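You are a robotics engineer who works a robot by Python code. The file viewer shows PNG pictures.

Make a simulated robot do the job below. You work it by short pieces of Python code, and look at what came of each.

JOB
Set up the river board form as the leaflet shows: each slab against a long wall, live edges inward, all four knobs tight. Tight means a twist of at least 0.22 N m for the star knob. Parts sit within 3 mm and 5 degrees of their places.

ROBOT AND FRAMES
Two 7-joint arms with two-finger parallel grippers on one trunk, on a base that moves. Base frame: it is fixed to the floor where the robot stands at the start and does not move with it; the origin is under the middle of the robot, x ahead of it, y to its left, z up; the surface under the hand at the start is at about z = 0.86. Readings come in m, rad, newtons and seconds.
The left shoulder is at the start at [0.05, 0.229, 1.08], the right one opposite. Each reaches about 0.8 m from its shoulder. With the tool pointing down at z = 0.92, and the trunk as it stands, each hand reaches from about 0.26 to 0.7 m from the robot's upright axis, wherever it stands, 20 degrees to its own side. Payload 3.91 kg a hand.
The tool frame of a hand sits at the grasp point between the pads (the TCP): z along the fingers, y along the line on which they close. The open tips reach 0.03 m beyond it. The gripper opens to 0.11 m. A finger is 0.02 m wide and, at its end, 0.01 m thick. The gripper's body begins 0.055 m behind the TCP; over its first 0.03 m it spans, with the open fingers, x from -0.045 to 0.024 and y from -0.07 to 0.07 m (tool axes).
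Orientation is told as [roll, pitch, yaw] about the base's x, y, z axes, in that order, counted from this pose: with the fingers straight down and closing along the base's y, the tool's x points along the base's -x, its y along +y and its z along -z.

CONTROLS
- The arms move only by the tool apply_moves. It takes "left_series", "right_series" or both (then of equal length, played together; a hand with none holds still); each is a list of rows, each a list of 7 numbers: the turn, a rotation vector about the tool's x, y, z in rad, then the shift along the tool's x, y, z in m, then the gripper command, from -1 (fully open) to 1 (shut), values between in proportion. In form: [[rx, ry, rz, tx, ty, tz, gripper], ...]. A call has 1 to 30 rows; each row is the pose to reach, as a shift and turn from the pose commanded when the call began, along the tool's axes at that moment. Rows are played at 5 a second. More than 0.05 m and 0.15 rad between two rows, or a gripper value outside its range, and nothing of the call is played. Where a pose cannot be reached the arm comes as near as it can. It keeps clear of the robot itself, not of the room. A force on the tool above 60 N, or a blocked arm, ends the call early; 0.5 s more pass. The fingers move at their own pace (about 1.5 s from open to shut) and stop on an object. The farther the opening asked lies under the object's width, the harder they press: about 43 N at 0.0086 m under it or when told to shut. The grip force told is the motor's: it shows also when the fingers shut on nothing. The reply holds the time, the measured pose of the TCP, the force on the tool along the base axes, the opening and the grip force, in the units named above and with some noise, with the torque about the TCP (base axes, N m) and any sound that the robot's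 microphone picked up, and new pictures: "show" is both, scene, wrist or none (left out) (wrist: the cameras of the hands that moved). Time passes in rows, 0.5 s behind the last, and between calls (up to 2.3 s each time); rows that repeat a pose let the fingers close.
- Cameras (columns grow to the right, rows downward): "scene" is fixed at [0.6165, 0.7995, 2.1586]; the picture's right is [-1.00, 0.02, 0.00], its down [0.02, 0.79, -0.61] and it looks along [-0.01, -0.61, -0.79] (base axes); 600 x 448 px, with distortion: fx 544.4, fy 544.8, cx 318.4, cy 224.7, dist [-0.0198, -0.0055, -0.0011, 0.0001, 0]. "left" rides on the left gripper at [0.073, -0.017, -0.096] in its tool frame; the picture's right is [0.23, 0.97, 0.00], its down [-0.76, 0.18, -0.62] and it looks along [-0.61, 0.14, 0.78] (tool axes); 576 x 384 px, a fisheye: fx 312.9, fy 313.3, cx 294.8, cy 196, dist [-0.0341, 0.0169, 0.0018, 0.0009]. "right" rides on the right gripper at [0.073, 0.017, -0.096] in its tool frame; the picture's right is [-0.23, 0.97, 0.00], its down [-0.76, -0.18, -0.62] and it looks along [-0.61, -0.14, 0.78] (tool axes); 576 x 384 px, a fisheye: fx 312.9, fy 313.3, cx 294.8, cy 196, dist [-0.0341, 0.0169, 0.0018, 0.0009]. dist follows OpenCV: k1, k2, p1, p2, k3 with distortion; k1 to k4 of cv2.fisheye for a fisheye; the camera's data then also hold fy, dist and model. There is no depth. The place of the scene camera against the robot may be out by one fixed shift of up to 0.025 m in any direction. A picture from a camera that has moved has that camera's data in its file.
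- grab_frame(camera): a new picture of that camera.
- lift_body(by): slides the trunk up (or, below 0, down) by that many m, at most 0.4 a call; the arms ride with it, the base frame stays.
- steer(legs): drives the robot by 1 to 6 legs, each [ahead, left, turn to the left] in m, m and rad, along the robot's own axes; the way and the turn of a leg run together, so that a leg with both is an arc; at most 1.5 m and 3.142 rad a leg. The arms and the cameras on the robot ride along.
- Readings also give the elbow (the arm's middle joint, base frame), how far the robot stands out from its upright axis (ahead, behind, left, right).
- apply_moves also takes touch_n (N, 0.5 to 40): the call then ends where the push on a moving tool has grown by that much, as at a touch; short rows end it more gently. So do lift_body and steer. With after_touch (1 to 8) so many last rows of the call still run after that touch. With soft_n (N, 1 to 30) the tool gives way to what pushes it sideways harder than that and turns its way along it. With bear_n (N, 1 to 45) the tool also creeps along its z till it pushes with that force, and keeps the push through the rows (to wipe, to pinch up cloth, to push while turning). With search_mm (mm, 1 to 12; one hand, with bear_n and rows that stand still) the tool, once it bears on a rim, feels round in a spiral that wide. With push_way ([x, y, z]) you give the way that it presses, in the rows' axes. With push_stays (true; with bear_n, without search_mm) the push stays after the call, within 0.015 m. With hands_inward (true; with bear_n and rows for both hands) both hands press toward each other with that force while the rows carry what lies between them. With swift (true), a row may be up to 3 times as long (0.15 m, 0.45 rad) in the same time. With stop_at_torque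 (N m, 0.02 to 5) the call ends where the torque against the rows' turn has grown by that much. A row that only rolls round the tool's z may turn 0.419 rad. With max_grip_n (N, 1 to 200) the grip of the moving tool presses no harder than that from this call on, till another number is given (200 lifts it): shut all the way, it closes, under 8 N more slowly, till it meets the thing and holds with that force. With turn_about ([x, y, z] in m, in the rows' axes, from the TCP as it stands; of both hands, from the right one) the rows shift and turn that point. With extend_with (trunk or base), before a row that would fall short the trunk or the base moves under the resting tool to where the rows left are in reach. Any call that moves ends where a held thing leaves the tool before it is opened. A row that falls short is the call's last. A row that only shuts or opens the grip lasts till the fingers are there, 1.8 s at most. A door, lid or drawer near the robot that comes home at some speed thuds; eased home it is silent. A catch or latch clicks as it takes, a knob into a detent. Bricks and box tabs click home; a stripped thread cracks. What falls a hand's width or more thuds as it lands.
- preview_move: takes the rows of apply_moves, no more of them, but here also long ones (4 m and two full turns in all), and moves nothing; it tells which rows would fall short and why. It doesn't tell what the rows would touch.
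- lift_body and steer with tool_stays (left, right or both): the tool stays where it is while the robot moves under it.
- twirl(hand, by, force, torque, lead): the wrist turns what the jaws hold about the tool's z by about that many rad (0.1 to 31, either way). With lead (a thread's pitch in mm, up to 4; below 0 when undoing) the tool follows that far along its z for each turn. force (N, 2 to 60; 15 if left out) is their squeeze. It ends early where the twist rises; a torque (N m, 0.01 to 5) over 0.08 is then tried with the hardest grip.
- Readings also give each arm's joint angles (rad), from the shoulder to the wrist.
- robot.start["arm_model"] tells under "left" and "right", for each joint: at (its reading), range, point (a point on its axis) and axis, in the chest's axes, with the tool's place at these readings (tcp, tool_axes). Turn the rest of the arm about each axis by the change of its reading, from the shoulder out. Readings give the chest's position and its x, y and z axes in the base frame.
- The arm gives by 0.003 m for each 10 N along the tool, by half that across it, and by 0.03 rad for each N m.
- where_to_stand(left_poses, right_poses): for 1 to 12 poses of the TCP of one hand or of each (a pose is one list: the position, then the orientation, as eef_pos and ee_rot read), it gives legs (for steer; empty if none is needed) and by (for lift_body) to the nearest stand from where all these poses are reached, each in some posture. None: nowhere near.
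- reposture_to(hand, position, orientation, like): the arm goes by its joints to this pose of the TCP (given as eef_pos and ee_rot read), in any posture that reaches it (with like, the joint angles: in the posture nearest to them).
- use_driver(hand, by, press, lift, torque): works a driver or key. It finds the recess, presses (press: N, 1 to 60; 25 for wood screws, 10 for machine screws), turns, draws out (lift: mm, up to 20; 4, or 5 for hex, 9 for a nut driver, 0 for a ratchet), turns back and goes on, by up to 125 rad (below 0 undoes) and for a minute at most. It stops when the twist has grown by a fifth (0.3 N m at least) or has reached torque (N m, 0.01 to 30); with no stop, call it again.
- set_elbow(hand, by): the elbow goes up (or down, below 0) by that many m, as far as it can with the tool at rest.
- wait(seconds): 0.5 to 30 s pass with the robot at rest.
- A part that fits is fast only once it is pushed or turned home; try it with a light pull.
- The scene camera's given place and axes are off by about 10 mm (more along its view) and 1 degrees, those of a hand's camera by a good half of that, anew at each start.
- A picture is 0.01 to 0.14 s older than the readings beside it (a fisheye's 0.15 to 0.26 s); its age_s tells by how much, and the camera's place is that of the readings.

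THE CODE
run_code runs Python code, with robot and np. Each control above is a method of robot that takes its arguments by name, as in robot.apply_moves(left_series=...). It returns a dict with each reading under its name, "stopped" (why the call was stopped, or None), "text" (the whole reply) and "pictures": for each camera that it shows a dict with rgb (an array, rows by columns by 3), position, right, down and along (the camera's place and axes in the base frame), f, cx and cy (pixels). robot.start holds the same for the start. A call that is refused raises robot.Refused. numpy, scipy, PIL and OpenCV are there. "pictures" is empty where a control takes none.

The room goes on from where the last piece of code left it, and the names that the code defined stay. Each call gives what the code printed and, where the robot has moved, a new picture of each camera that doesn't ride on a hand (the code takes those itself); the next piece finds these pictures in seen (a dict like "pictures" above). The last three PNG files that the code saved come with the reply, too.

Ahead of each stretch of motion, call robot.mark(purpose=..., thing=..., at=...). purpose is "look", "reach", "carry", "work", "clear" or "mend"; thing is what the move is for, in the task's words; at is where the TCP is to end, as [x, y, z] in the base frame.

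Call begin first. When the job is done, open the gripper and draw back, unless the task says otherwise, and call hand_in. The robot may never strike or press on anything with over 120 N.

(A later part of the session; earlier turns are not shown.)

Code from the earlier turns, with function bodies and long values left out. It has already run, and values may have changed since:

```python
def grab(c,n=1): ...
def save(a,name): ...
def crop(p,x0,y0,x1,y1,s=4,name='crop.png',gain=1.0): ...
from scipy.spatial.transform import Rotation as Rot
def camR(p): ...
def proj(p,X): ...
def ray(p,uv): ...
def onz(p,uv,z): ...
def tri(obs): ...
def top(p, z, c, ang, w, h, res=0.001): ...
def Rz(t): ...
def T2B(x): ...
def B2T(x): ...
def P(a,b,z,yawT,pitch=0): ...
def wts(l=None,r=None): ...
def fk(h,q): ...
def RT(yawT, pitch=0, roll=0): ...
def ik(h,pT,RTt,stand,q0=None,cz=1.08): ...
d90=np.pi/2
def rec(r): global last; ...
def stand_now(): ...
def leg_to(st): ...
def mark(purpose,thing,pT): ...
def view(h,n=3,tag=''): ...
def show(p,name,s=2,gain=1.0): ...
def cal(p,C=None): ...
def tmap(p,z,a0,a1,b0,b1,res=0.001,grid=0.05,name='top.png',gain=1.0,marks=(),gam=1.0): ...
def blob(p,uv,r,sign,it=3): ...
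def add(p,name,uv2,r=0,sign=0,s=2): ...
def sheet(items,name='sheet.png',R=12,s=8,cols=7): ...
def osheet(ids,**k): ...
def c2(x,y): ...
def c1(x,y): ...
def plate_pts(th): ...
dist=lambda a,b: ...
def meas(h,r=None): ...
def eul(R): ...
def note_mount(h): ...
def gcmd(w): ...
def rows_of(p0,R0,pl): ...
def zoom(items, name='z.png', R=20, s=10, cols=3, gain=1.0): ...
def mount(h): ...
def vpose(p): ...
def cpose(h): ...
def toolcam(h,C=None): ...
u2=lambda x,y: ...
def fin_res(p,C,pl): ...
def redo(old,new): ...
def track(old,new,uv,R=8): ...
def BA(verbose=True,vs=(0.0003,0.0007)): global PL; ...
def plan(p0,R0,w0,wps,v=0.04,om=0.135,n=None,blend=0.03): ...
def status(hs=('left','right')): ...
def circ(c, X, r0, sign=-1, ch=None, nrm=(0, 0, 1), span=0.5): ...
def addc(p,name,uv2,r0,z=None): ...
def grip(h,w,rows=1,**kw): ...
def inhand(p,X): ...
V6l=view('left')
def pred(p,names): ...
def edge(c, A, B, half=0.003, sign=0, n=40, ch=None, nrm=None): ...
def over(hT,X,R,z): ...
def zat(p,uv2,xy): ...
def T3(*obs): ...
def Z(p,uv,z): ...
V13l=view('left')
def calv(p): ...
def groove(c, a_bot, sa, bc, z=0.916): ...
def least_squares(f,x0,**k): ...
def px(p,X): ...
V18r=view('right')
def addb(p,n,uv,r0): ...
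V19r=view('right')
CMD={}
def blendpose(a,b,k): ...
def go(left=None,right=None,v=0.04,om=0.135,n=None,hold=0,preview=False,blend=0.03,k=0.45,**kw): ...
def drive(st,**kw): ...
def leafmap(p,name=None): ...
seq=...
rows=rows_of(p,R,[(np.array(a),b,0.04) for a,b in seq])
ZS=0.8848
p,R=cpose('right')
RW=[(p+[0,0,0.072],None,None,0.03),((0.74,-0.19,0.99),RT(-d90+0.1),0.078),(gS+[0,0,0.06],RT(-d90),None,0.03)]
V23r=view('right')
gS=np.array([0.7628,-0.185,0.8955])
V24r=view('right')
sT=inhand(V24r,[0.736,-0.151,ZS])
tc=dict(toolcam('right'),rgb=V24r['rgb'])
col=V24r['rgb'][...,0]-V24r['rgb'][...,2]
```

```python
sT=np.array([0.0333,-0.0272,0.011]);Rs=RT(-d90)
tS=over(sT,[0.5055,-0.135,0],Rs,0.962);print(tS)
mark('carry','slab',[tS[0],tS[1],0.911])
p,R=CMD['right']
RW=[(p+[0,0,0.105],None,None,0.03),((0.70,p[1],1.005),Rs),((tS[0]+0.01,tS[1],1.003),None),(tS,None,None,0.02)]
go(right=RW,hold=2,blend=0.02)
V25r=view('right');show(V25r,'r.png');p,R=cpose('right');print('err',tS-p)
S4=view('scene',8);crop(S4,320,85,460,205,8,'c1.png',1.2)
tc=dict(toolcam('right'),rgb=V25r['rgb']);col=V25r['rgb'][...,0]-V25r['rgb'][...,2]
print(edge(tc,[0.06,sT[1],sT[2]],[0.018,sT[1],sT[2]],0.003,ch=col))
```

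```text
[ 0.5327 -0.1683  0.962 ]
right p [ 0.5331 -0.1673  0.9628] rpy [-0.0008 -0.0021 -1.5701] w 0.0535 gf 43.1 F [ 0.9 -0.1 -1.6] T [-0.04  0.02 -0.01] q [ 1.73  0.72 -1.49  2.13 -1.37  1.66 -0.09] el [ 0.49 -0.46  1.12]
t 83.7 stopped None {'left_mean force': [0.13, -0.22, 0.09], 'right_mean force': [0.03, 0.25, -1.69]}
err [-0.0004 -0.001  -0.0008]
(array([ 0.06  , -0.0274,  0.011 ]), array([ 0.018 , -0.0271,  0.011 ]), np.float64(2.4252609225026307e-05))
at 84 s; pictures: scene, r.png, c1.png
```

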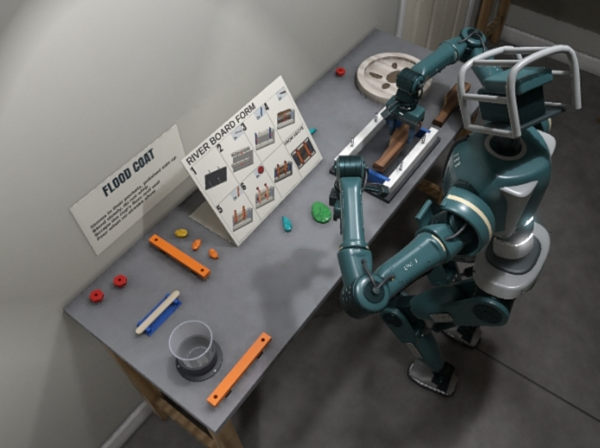

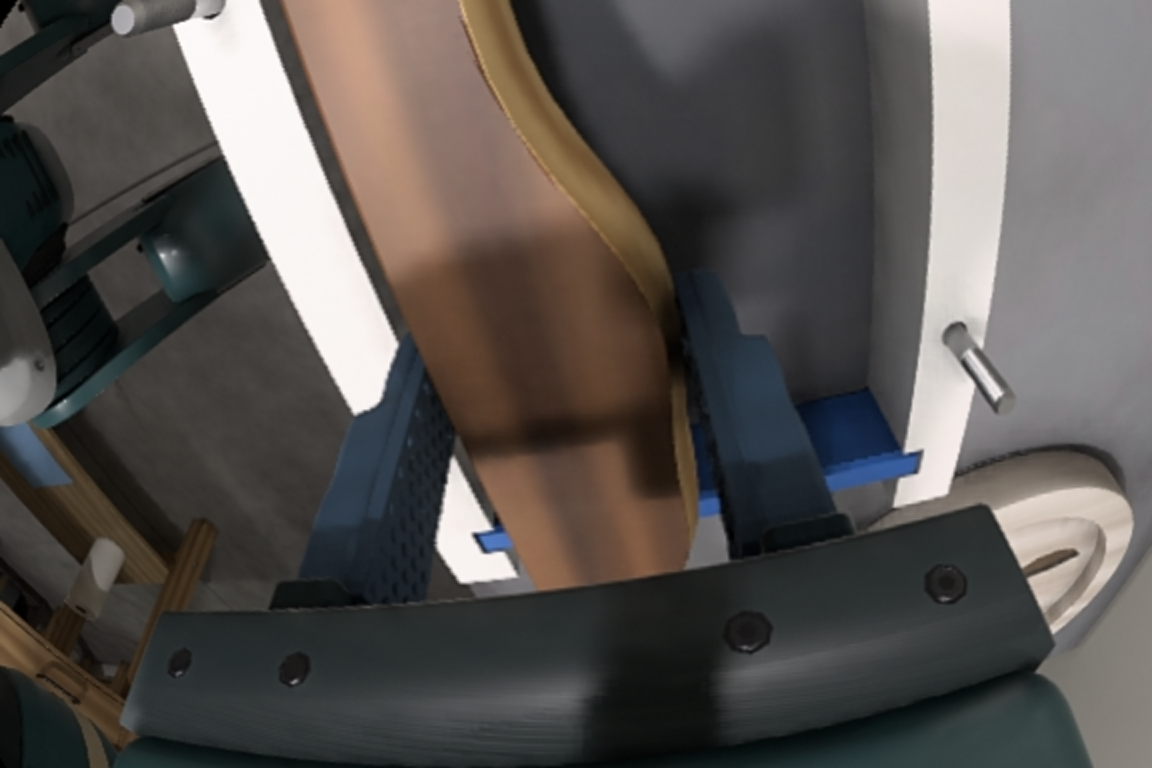

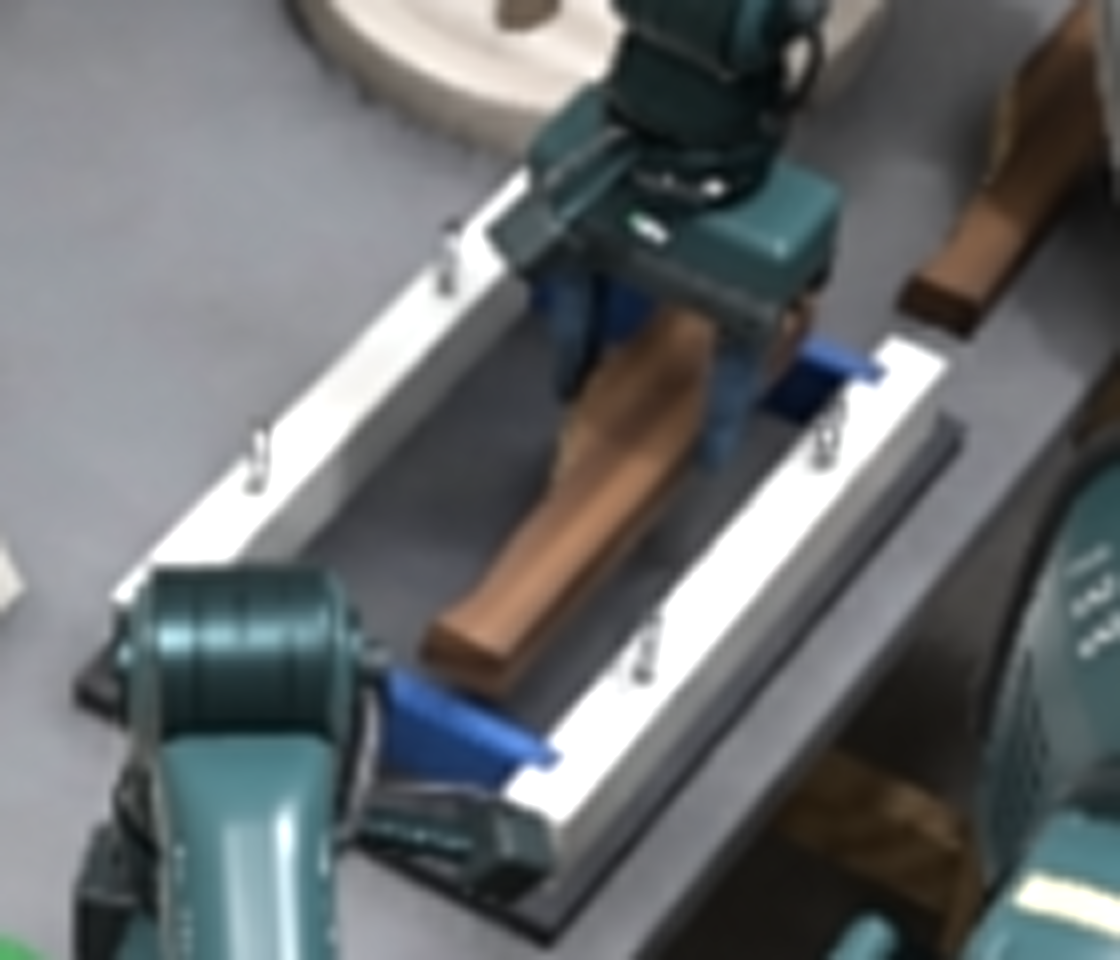

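```python
print(pred(V25r,['tLN','tRF']));addb(V25r,'tLN',(124,21),0.003);add(V25r,'tRF',(1005,406))
go(right=[([tS[0],tS[1],0.958],Rs,None,0.003),([tS[0],tS[1],0.906],Rs)],v=0.005,blend=0,touch_n=5)
V26r=view('right');show(V26r,'r.png')
```

```text
{'tLN': array([126.4,  13. ]), 'tRF': array([1005.5,  403.4])}
tLN (array([ 0.4706, -0.0648,  0.9486]), np.float64(0.0030990869849424414), np.float64(0.00034513551944151773)) [ 0.472  -0.0642  0.9486]
right p [ 0.5333 -0.1682  0.914 ] rpy [ 0.0019 -0.0014 -1.5689] w 0.0535 gf 42.5 F [1.  0.4 1.1] T [-0.05 -0.01  0.02] q [ 1.63  0.73 -1.56  2.17 -1.51  1.59 -0.08] el [ 0.49 -0.47  1.1 ]
t 87.0 stopped stopped in row 14 (right hand): the force on the tool changed by as much as was asked; the commanded pose now lies on the row's line, as far along as the tool got {'stopped in row 14 (right hand)': "the force on the tool changed by as much as was asked; the commanded pose now lies on the row's line, as far along as the tool got"}
at 87 s; pictures: scene, r.png
```

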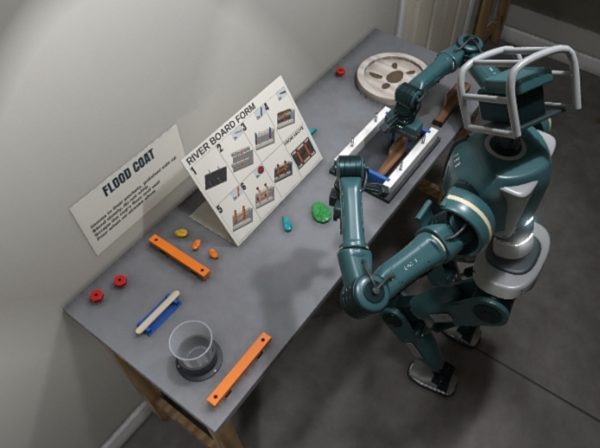

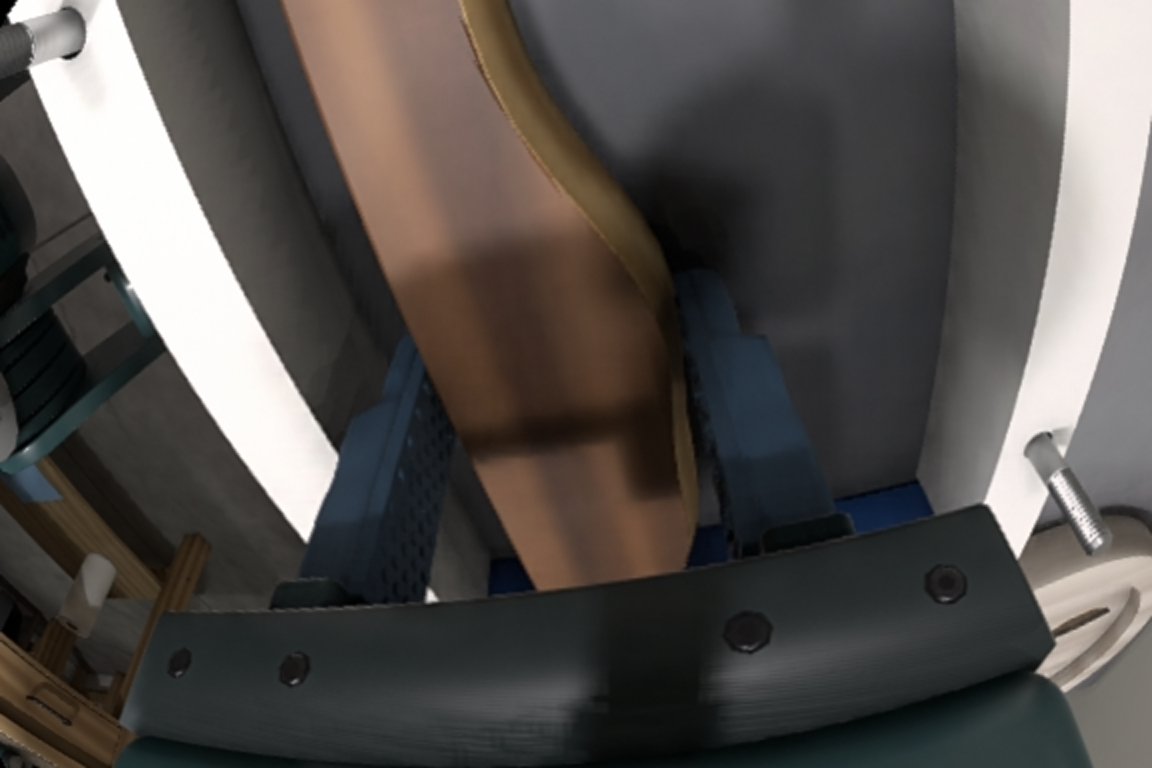

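```python
p,R=cpose('right')
mark('work','slab',[0.547,-0.143,0.911])
grip('right',0.060)
CMD['right']=cpose('right')
go(right=[(p+[0,0,0.028],Rs,None,0.02),((0.545,-0.16,0.944),None,0.0,0.01),((0.578,-0.143,0.942),None,None,0.015),((0.578,-0.143,0.912),None,None,0.015)],v=0.02,blend=0.006)
V27r=view('right');show(V27r,'r.png')
```

```text
right p [ 0.5326 -0.1686  0.9142] rpy [ 0.0039 -0.0027 -1.5688] w 0.0606 gf 0.0 F [ 0.6  0.3 -0.4] T [-0.    0.02  0.  ] q [ 1.63  0.73 -1.56  2.17 -1.51  1.59 -0.08] el [ 0.49 -0.46  1.1 ]
t 87.5 stopped None {'left_mean force': [0.41, 0.04, 0.26], 'right_mean force': [-0.36, -0.06, -0.08]}
right p [ 0.577  -0.1422  0.9108] rpy [-0.0077  0.0003 -1.5708] w 0.0 gf 32.0 F [-0.1 -0.8  0.6] T [ 0.01 -0.03  0.04] q [ 1.61  0.62 -1.56  1.96 -1.52  1.6  -0.18] el [ 0.51 -0.44  1.09]
t 89.8 stopped None {}
at 90 s; pictures: scene, r.png
```

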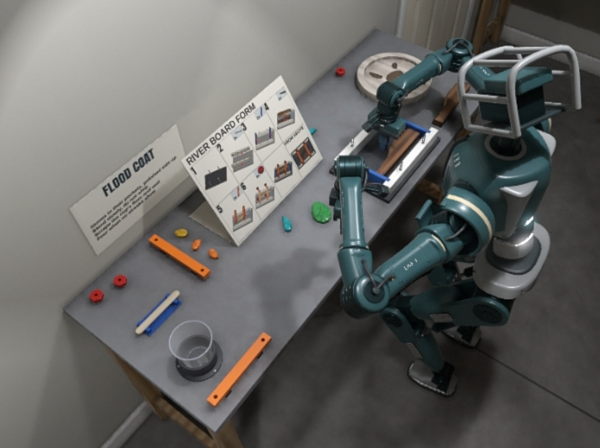

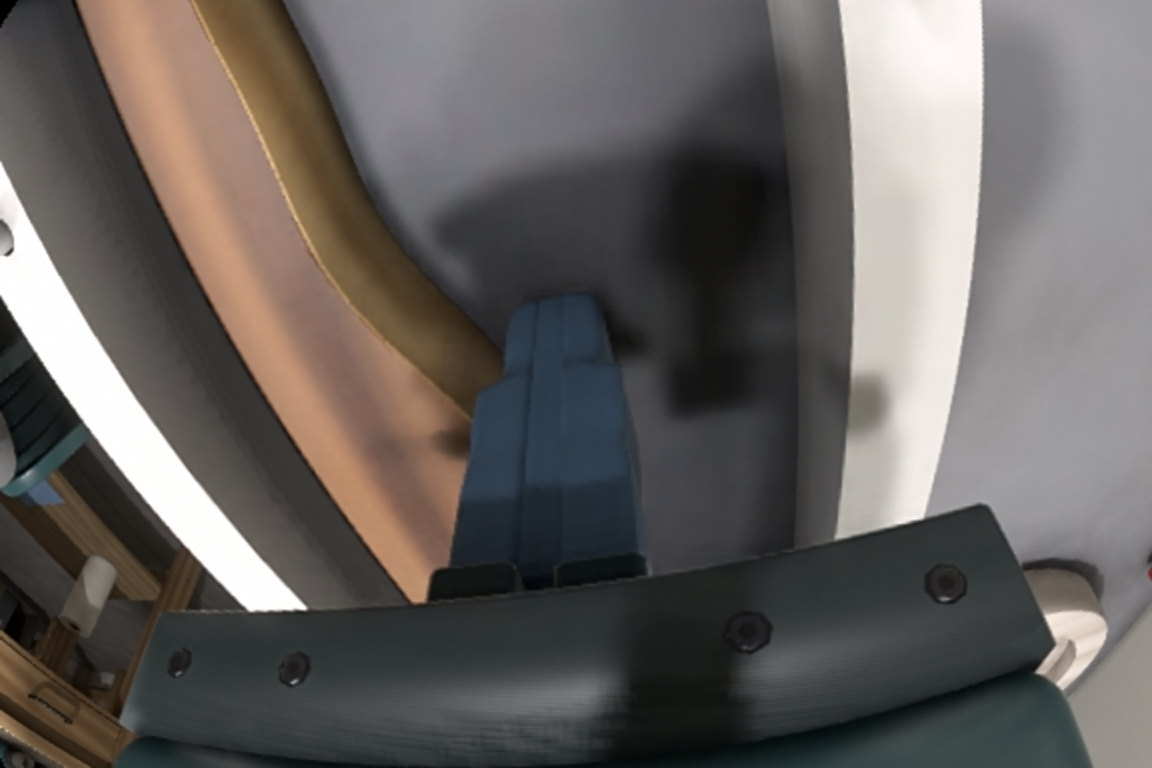

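```python
go(right=[((0.540,-0.143,0.912),Rs)],v=0.004,blend=0,touch_n=4.5)
V28r=view('right');show(V28r,'r.png');S5=view('scene',8);crop(S5,320,85,460,205,8,'c1.png',1.2)
```

```text
right p [ 0.5441 -0.1418  0.9098] rpy [ 0.0006  0.0021 -1.5701] w 0.0 gf 32.1 F [ 1.2  0.4 -0.1] T [ 0.02 -0.03  0.02] q [ 1.61  0.64 -1.55  2.09 -1.52  1.6  -0.07] el [ 0.5  -0.44  1.09]
t 92.8 stopped stopped in row 12 (right hand): the force on the tool changed by as much as was asked; the commanded pose now lies on the row's line, as far along as the tool got {'stopped in row 12 (right hand)': "the force on the tool changed by as much as was asked; the commanded pose now lies on the row's line, as far along as the tool got"}
at 93 s; pictures: scene, r.png, c1.png
```

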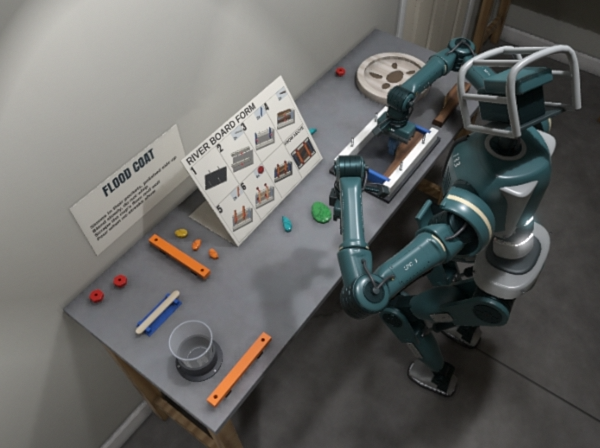

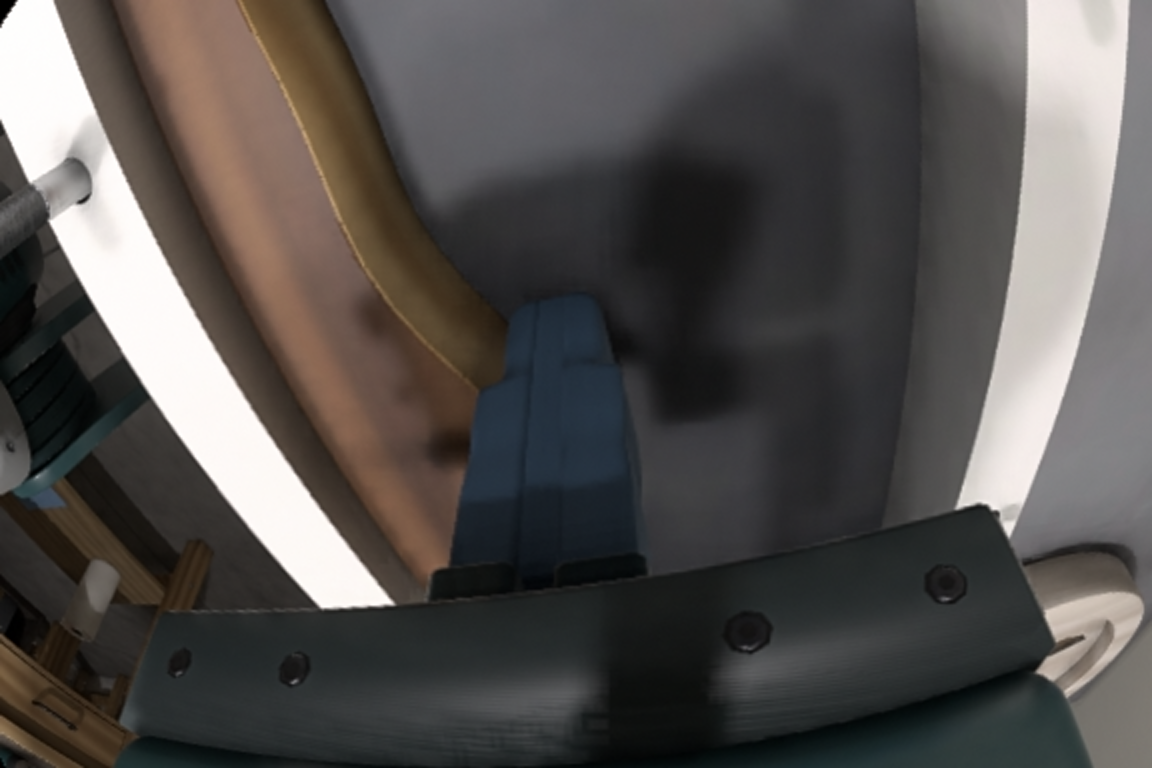

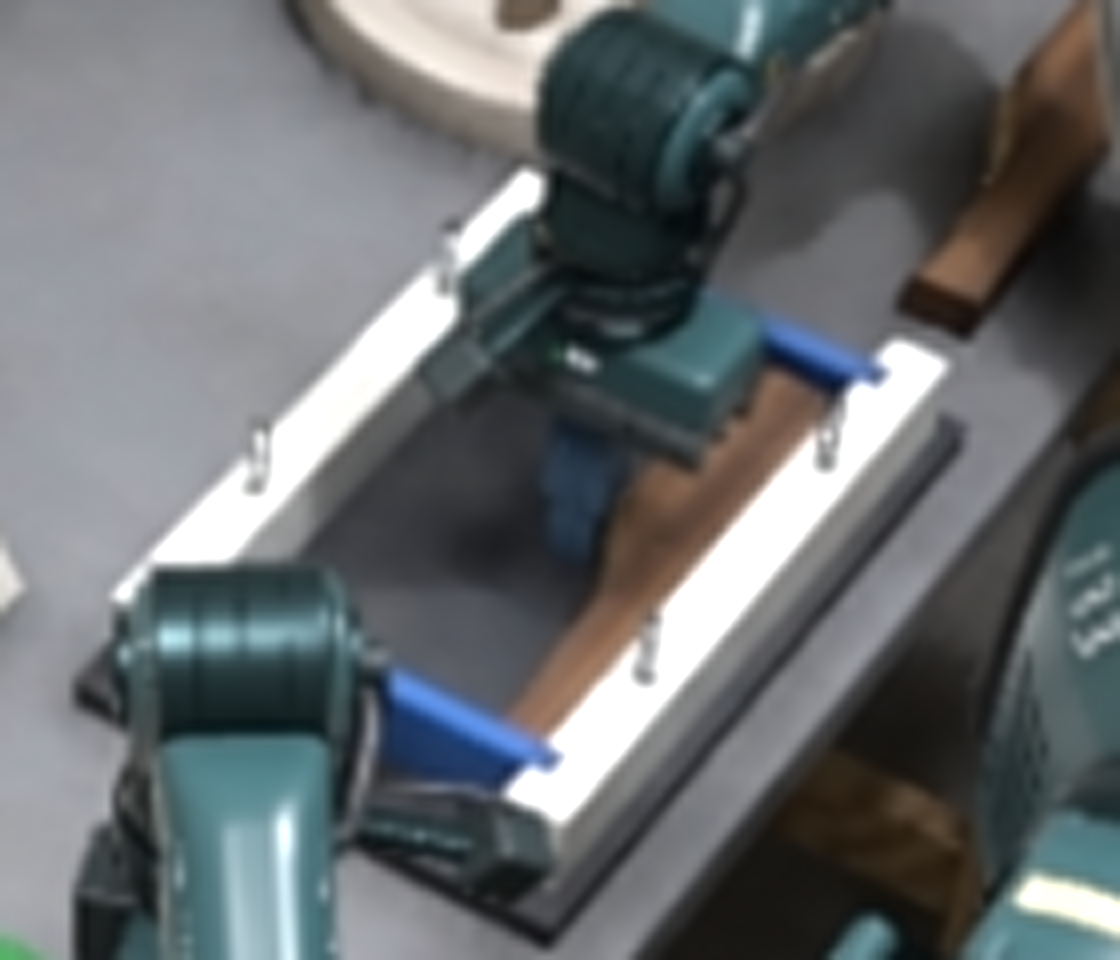

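```python
p,R=cpose('right')
mark('reach','second slab',[0.5126,-0.510,0.8955])
go(right=[(p+[0.005,0,0.004],Rs,None,0.01),((0.548,-0.145,0.96),None,None,0.03),((0.535,-0.17,0.995),None,0.078,0.03)],blend=0.005,hold=1)
V29r=view('right');show(V29r,'r.png')
tmap(V29r,0.9005,0.45,0.56,-0.29,-0.08,0.00016,0.01,'m1.png',gain=1.3)
```

```text
right p [ 0.5338 -0.1724  0.9957] rpy [-0.0054 -0.0006 -1.5708] w 0.0781 gf 0.0 F [ 0.5 -0.5 -0.3] T [-0.02  0.04 -0.02] q [ 1.75  0.72 -1.4   2.1  -1.3   1.74 -0.1 ] el [ 0.48 -0.46  1.13]
t 94.6 stopped None {}
at 95 s; pictures: scene, r.png, m1.png
```

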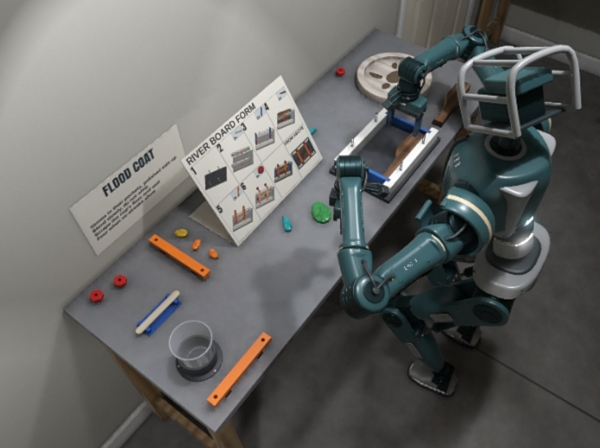

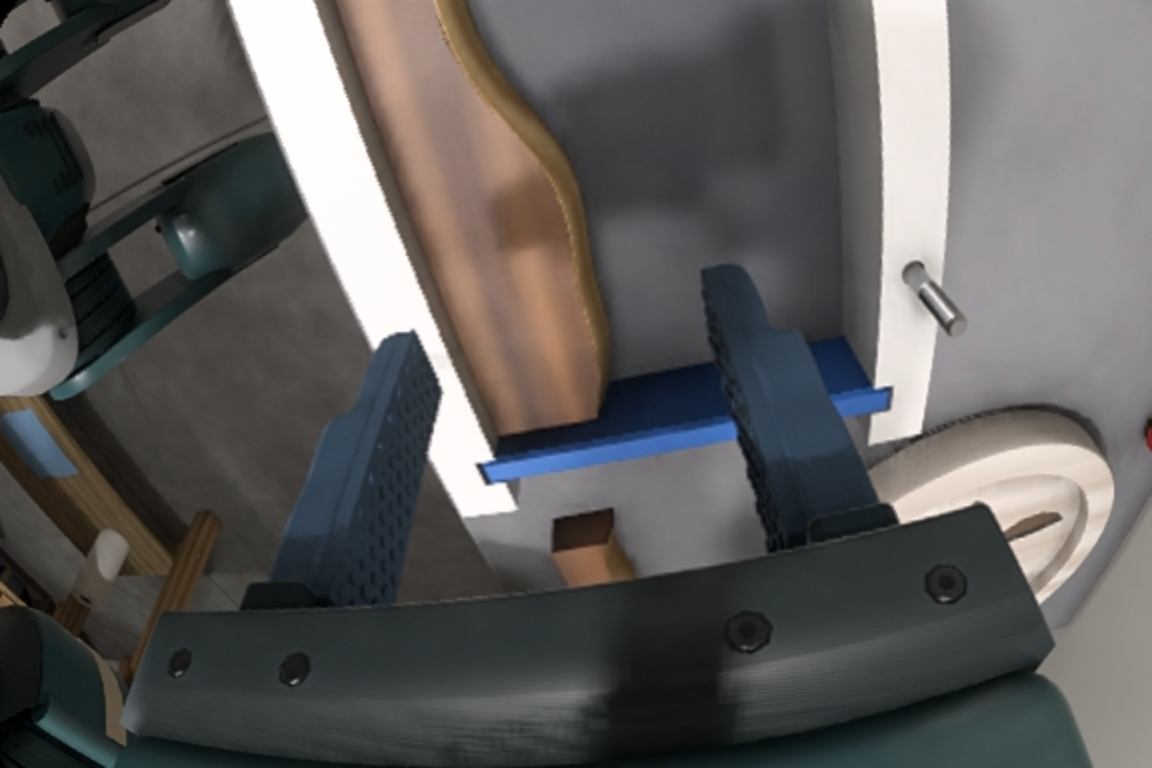

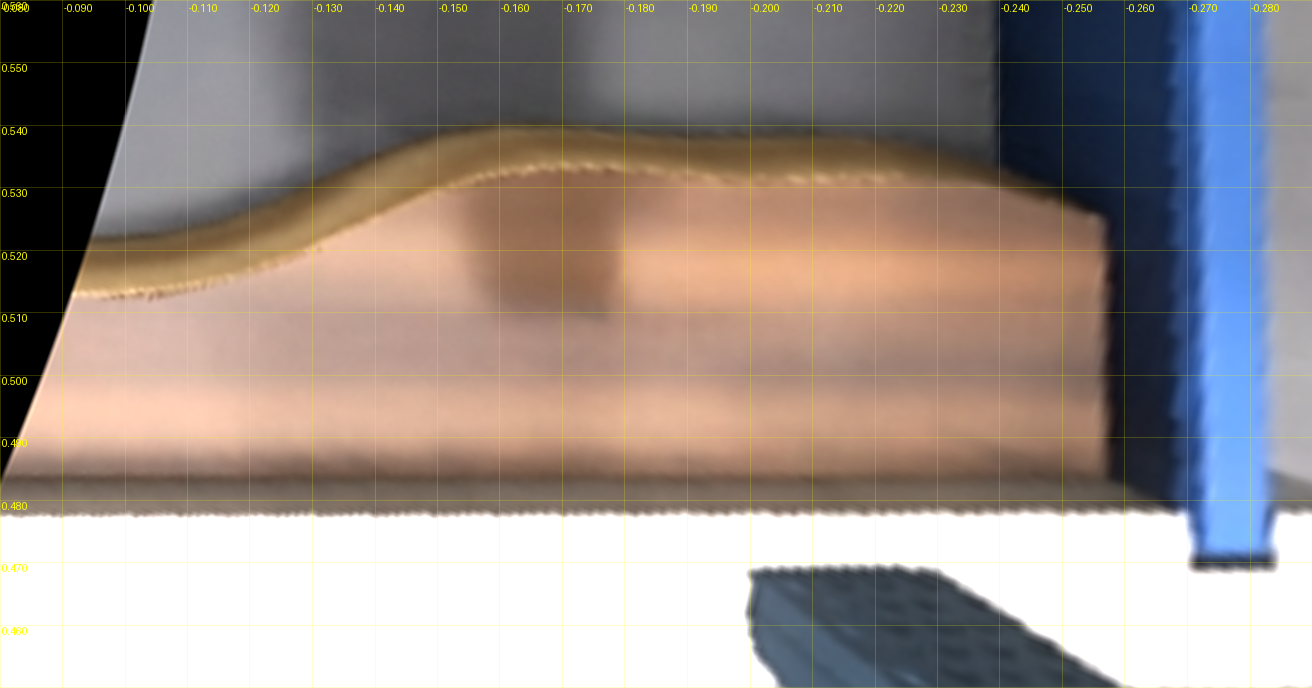

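```python
yS2=np.radians(-87.3)
go(right=[((0.515,-0.33,0.995),RT(yS2)),((0.51,-0.415,0.985),None)],hold=2)
V30r=view('right');show(V30r,'r.png')
tmap(V30r,ZS,0.46,0.56,-0.62,-0.34,0.00021,0.01,'m1.png',gain=1.3)
```

```text
right p [ 0.5091 -0.4177  0.9843] rpy [ 0.005   0.0011 -1.5308] w 0.0781 gf 0.0 F [0.  0.6 0.3] T [-0.01 -0.01  0.  ] q [ 1.67  1.54 -1.33  2.18 -1.37  1.84 -0.88] el [ 0.28 -0.59  1.09]
t 96.8 stopped None {'left_mean force': [-0.23, -0.32, -0.36], 'right_mean force': [0.04, -0.2, 0.16]}
at 97 s; pictures: scene, r.png, m1.png
```

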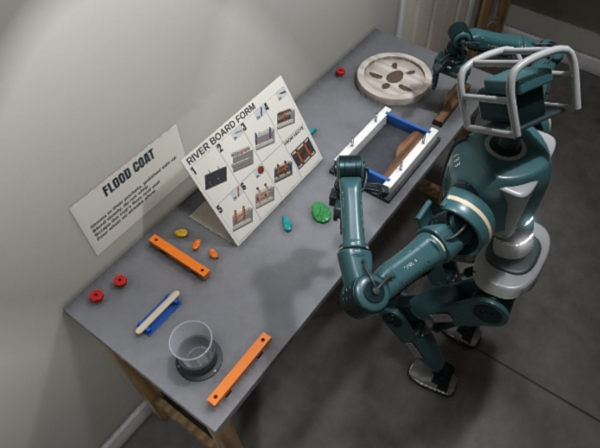

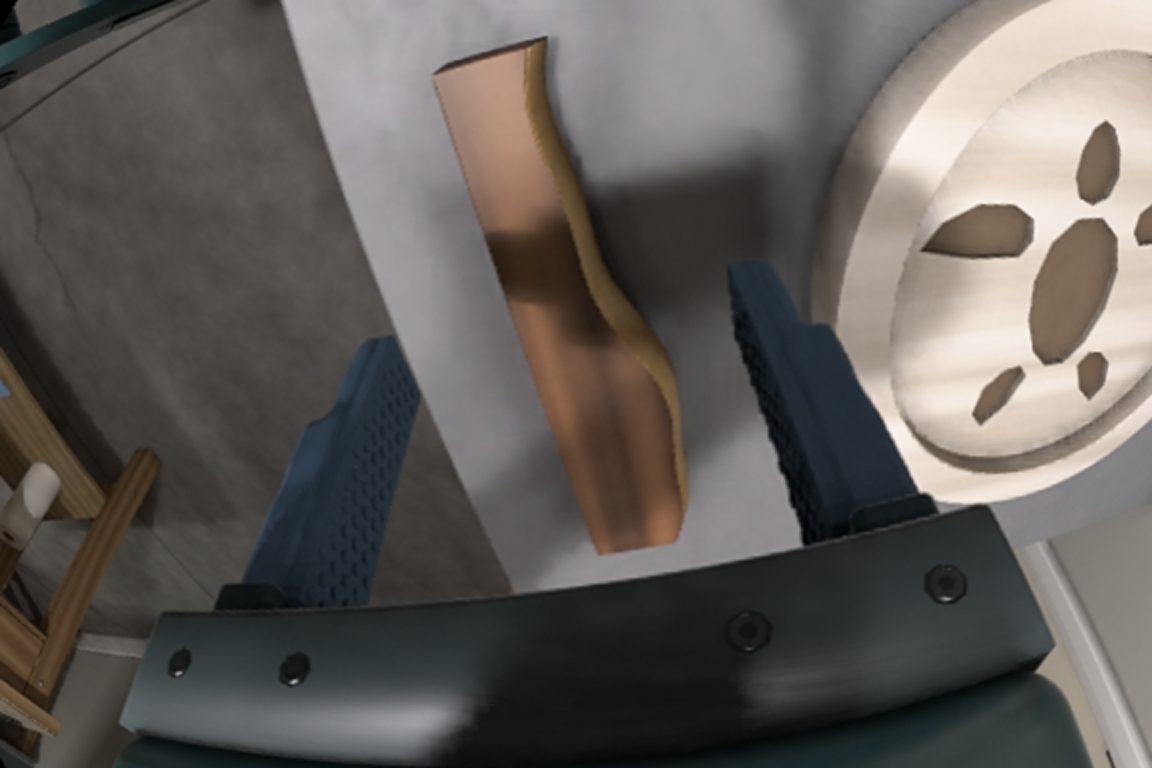

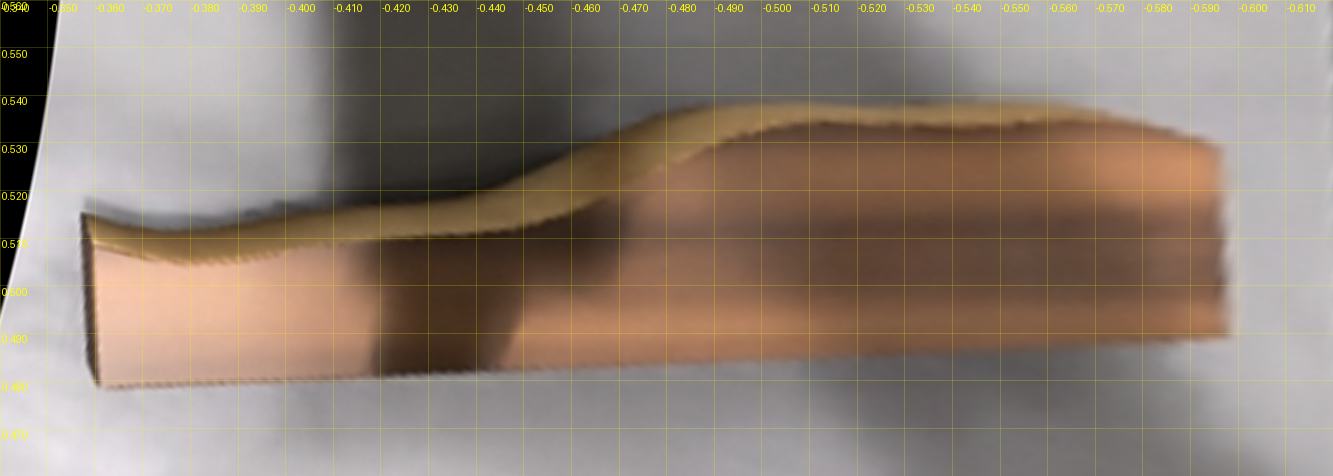

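```python
yS2=np.radians(-87.56);gS=np.array([0.5126,-0.5114,0.8955])
go(right=[(gS+[0,0.01,0.05],RT(yS2),None,0.035),(gS+[0,0,0.03],None),(gS,None)],v=0.025,blend=0.015)
grip('right',0.0)
V31r=view('right');show(V31r,'r.png')
sT=inhand(V31r,[0.4837,-0.4790,ZS]);print('straight edge middle in tool',sT)
tc=dict(toolcam('right'),rgb=V31r['rgb']);col=V31r['rgb'][...,0]-V31r['rgb'][...,2]
print(edge(tc,[0.06,sT[1],sT[2]],[0.018,sT[1],sT[2]],0.003,ch=col))
```

```text
right p [ 0.5134 -0.5096  0.8956] rpy [-0.0028 -0.003  -1.5292] w 0.0781 gf 0.1 F [-0.2  0.1  0.5] T [-0.02 -0.03 -0.01] q [ 1.48  1.72 -1.47  2.02 -1.56  1.58 -1.25] el [ 0.22 -0.59  1.09]
t 98.7 stopped None {}
right p [ 0.5129 -0.51    0.8963] rpy [-0.0021 -0.0023 -1.5293] w 0.0536 gf 42.3 F [-0.8  0.7  0.4] T [ 0.01 -0.03  0.01] q [ 1.48  1.72 -1.47  2.03 -1.56  1.58 -1.25] el [ 0.23 -0.6   1.08]
t 99.8 stopped None {'left_mean force': [-0.05, 0.14, -0.12], 'right_mean force': [-0.07, -0.12, -0.07]}
straight edge middle in tool [ 0.0322 -0.0279  0.0115]
(array([ 0.06  , -0.028 ,  0.0115]), array([ 0.018 , -0.0276,  0.0115]), np.float64(2.214016851740405e-05))
at 100 s; pictures: scene, r.png
```

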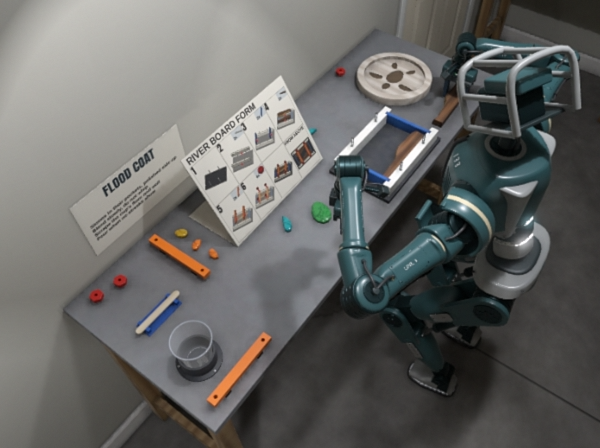

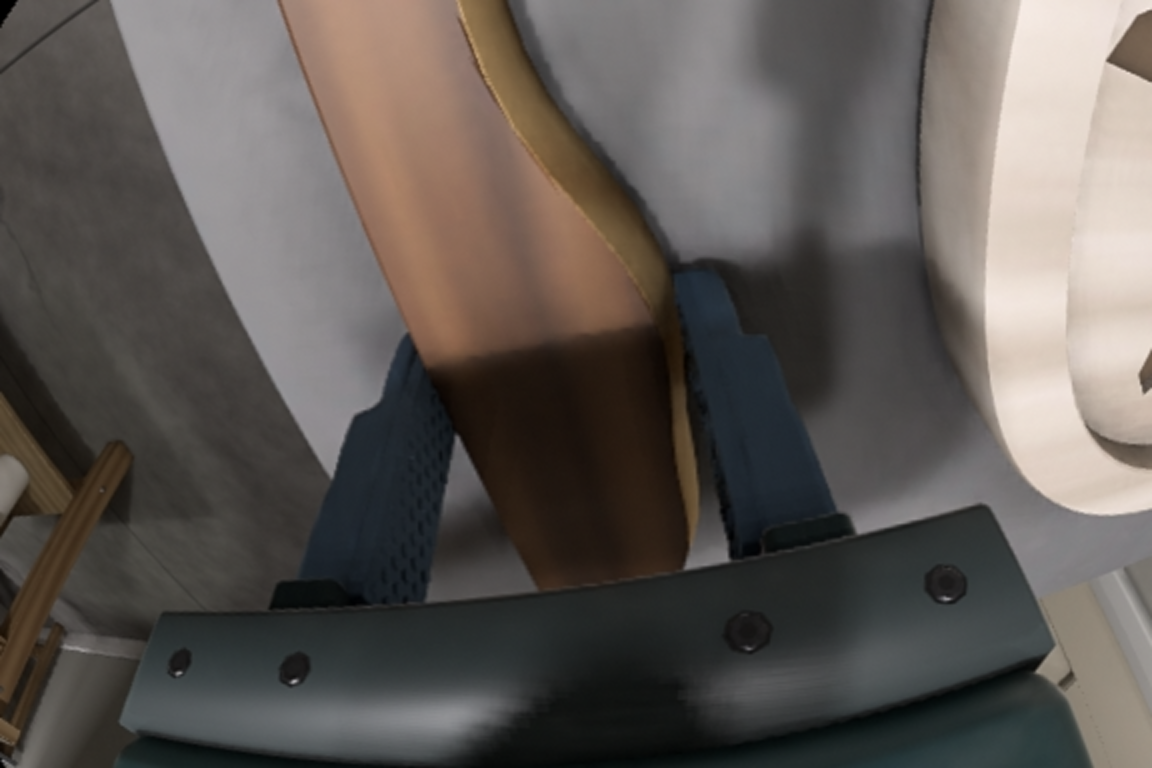

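```python
def rows_of(p0,R0,pl):
    out=[];prev=np.zeros(3)
    for p,R,w in pl:
        rv=Rot.from_matrix(R0.T@R).as_rotvec();a=np.linalg.norm(rv)
        if a>2:
            alt=rv*(1-2*np.pi/a)
            if np.linalg.norm(alt-prev)<np.linalg.norm(rv-prev): rv=alt
        prev=rv;out.append([float(x) for x in np.r_[rv,R0.T@(p-p0),gcmd(w)]])
    return out
sT=np.array([0.0326,-0.0277,0.0115]);Rs2=RT(d90+0.002)
tS=over(sT,[0.6140,-0.1347,0],Rs2,0.963);print(tS)
mark('carry','second slab',[tS[0],tS[1],0.912])
p,R=CMD['right']
RW=[(p+[0,0,0.045],None,None,0.03),((0.52,-0.47,1.005),RT(-2.05)),((0.555,-0.30,1.008),RT(-3.2)),((tS[0],tS[1],1.005),Rs2),(tS,None,None,0.025)]
go(right=RW,om=0.143,preview=True,hold=1,blend=0.02)
```

```text
[ 0.5862 -0.1022  0.963 ]
28 every row is in reach
at 100 s; pictures: scene
```

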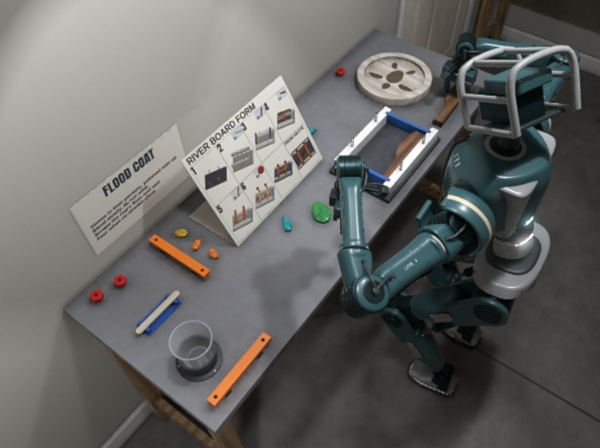

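```python
go(right=RW,om=0.143,hold=2,blend=0.02)
V32r=view('right');show(V32r,'r.png');p,R=cpose('right');print('err',tS-p)
S6=view('scene',8);crop(S6,320,85,460,205,8,'c1.png',1.2)
tc=dict(toolcam('right'),rgb=V32r['rgb']);col=V32r['rgb'][...,0]-V32r['rgb'][...,2]
print(edge(tc,[0.06,sT[1],sT[2]],[0.018,sT[1],sT[2]],0.003,ch=col));print(pred(V32r,['tLN','tLF','sLN','sLF']))
```

```text
right p [ 0.5853 -0.1032  0.9632] rpy [-0.0009 -0.      1.5764] w 0.0536 gf 42.8 F [ 0.6 -0.7 -1. ] T [ 0.02 -0.02 -0.01] q [ 1.77  0.48 -1.58  1.84 -1.38  1.61  2.98] el [ 0.52 -0.4   1.14]
t 105.9 stopped None {'left_mean force': [0.15, -0.16, -0.01], 'right_mean force': [0.24, -0.28, -1.88]}
err [ 0.001   0.0011 -0.0002]
(array([ 0.06  , -0.0277,  0.0115]), array([ 0.018 , -0.0275,  0.0115]), np.float64(3.0258058903566013e-05))
{'tLN': array([999.7, 409.8]), 'tLF': array([380.8, 520.2]), 'sLN': array([803.1, 464.9]), 'sLF': array([579. , 504.6])}
at 106 s; pictures: scene, r.png, c1.png
```

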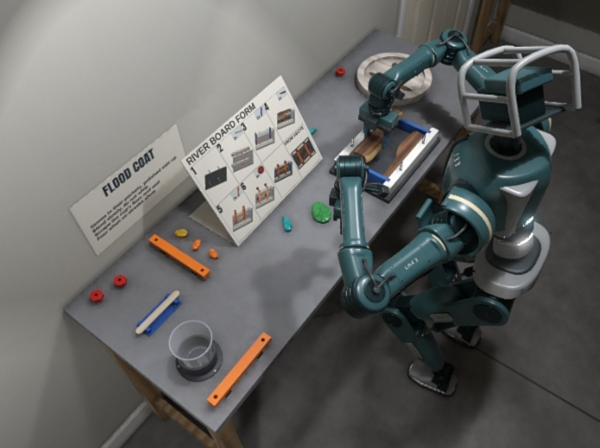

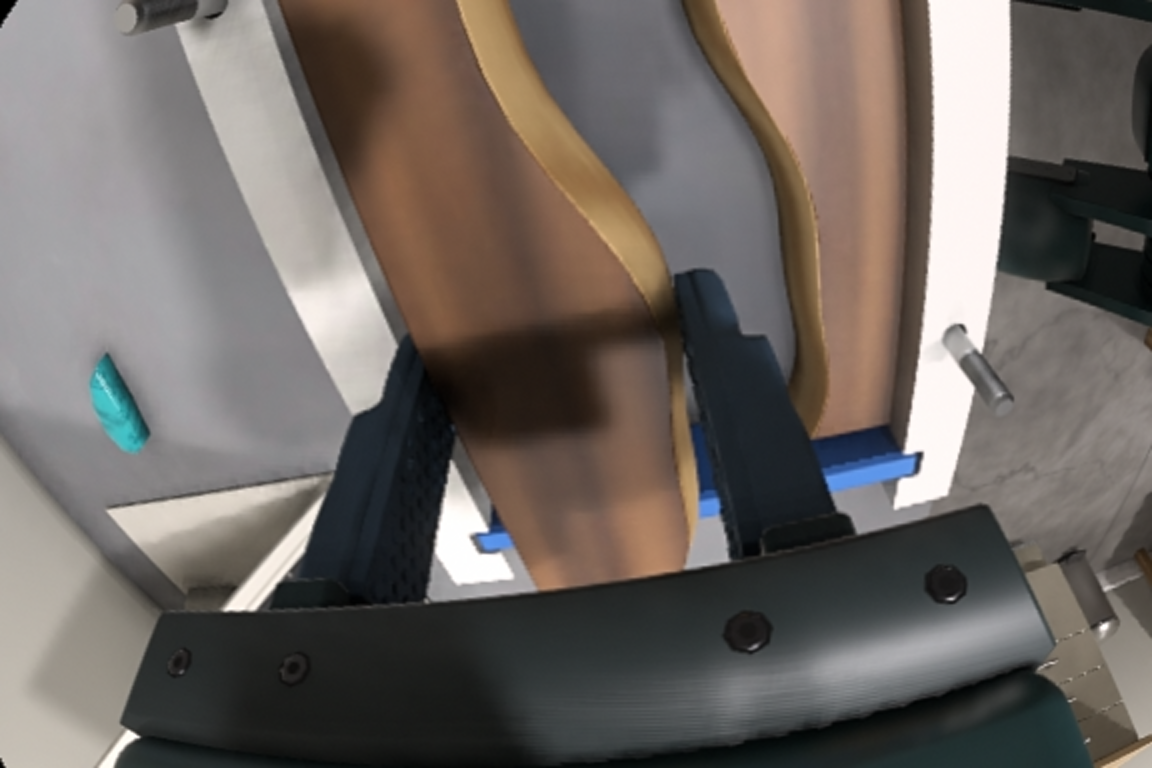

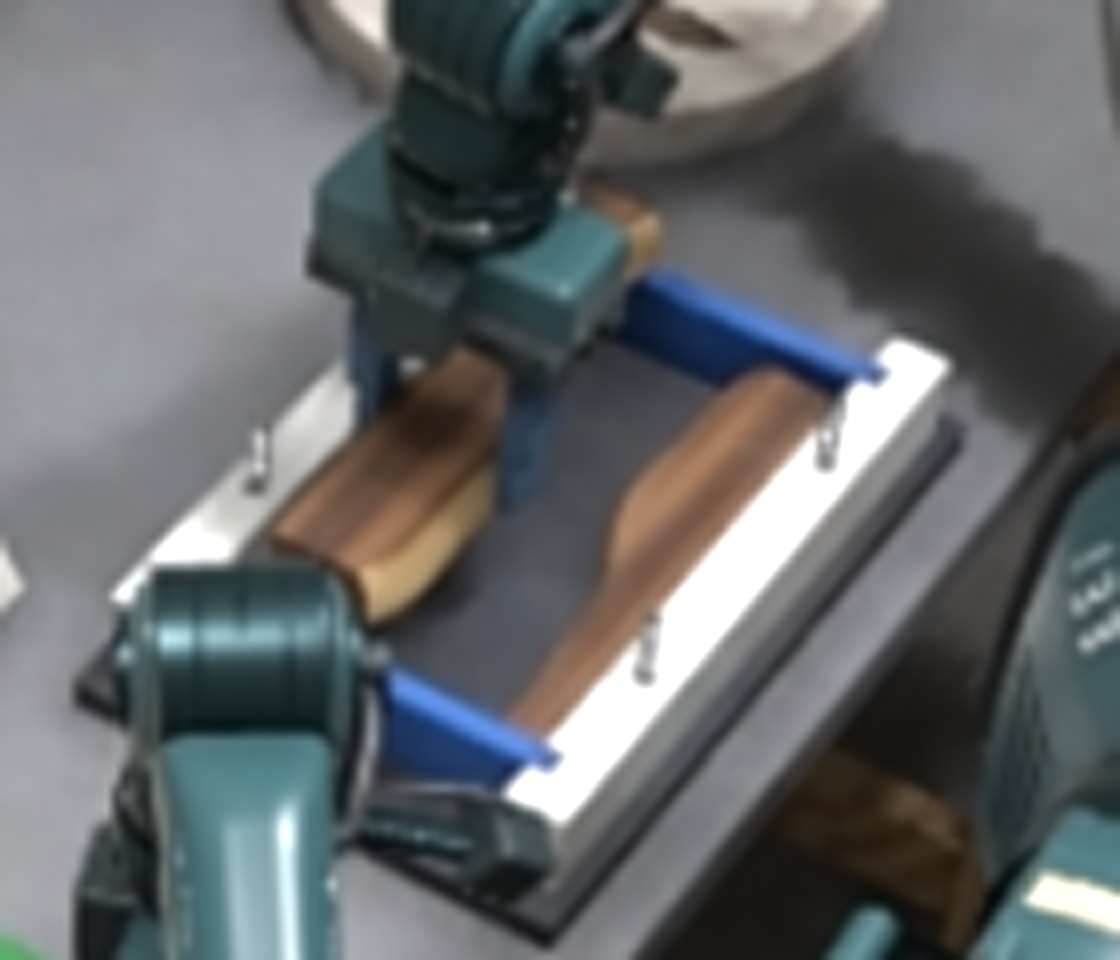

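```python
RW=[([tS[0],tS[1],0.958],Rs2,None,0.003),([tS[0],tS[1],0.906],Rs2)]
go(right=RW,v=0.005,blend=0,preview=True)
go(right=RW,v=0.005,blend=0,touch_n=5)
V33r=view('right');show(V33r,'r.png')
```

```text
15 every row is in reach
right p [ 0.5868 -0.1018  0.9126] rpy [-0.0004 -0.0008  1.568 ] w 0.0536 gf 42.2 F [0.2 0.2 0.1] T [0.   0.   0.01] q [ 1.68  0.48 -1.64  1.86 -1.48  1.53  3.  ] el [ 0.52 -0.4   1.11]
t 109.5 stopped stopped in row 15 (right hand): the force on the tool changed by as much as was asked; the commanded pose now lies on the row's line, as far along as the tool got {'stopped in row 15 (right hand)': "the force on the tool changed by as much as was asked; the commanded pose now lies on the row's line, as far along as the tool got"}
at 109 s; pictures: scene, r.png
```

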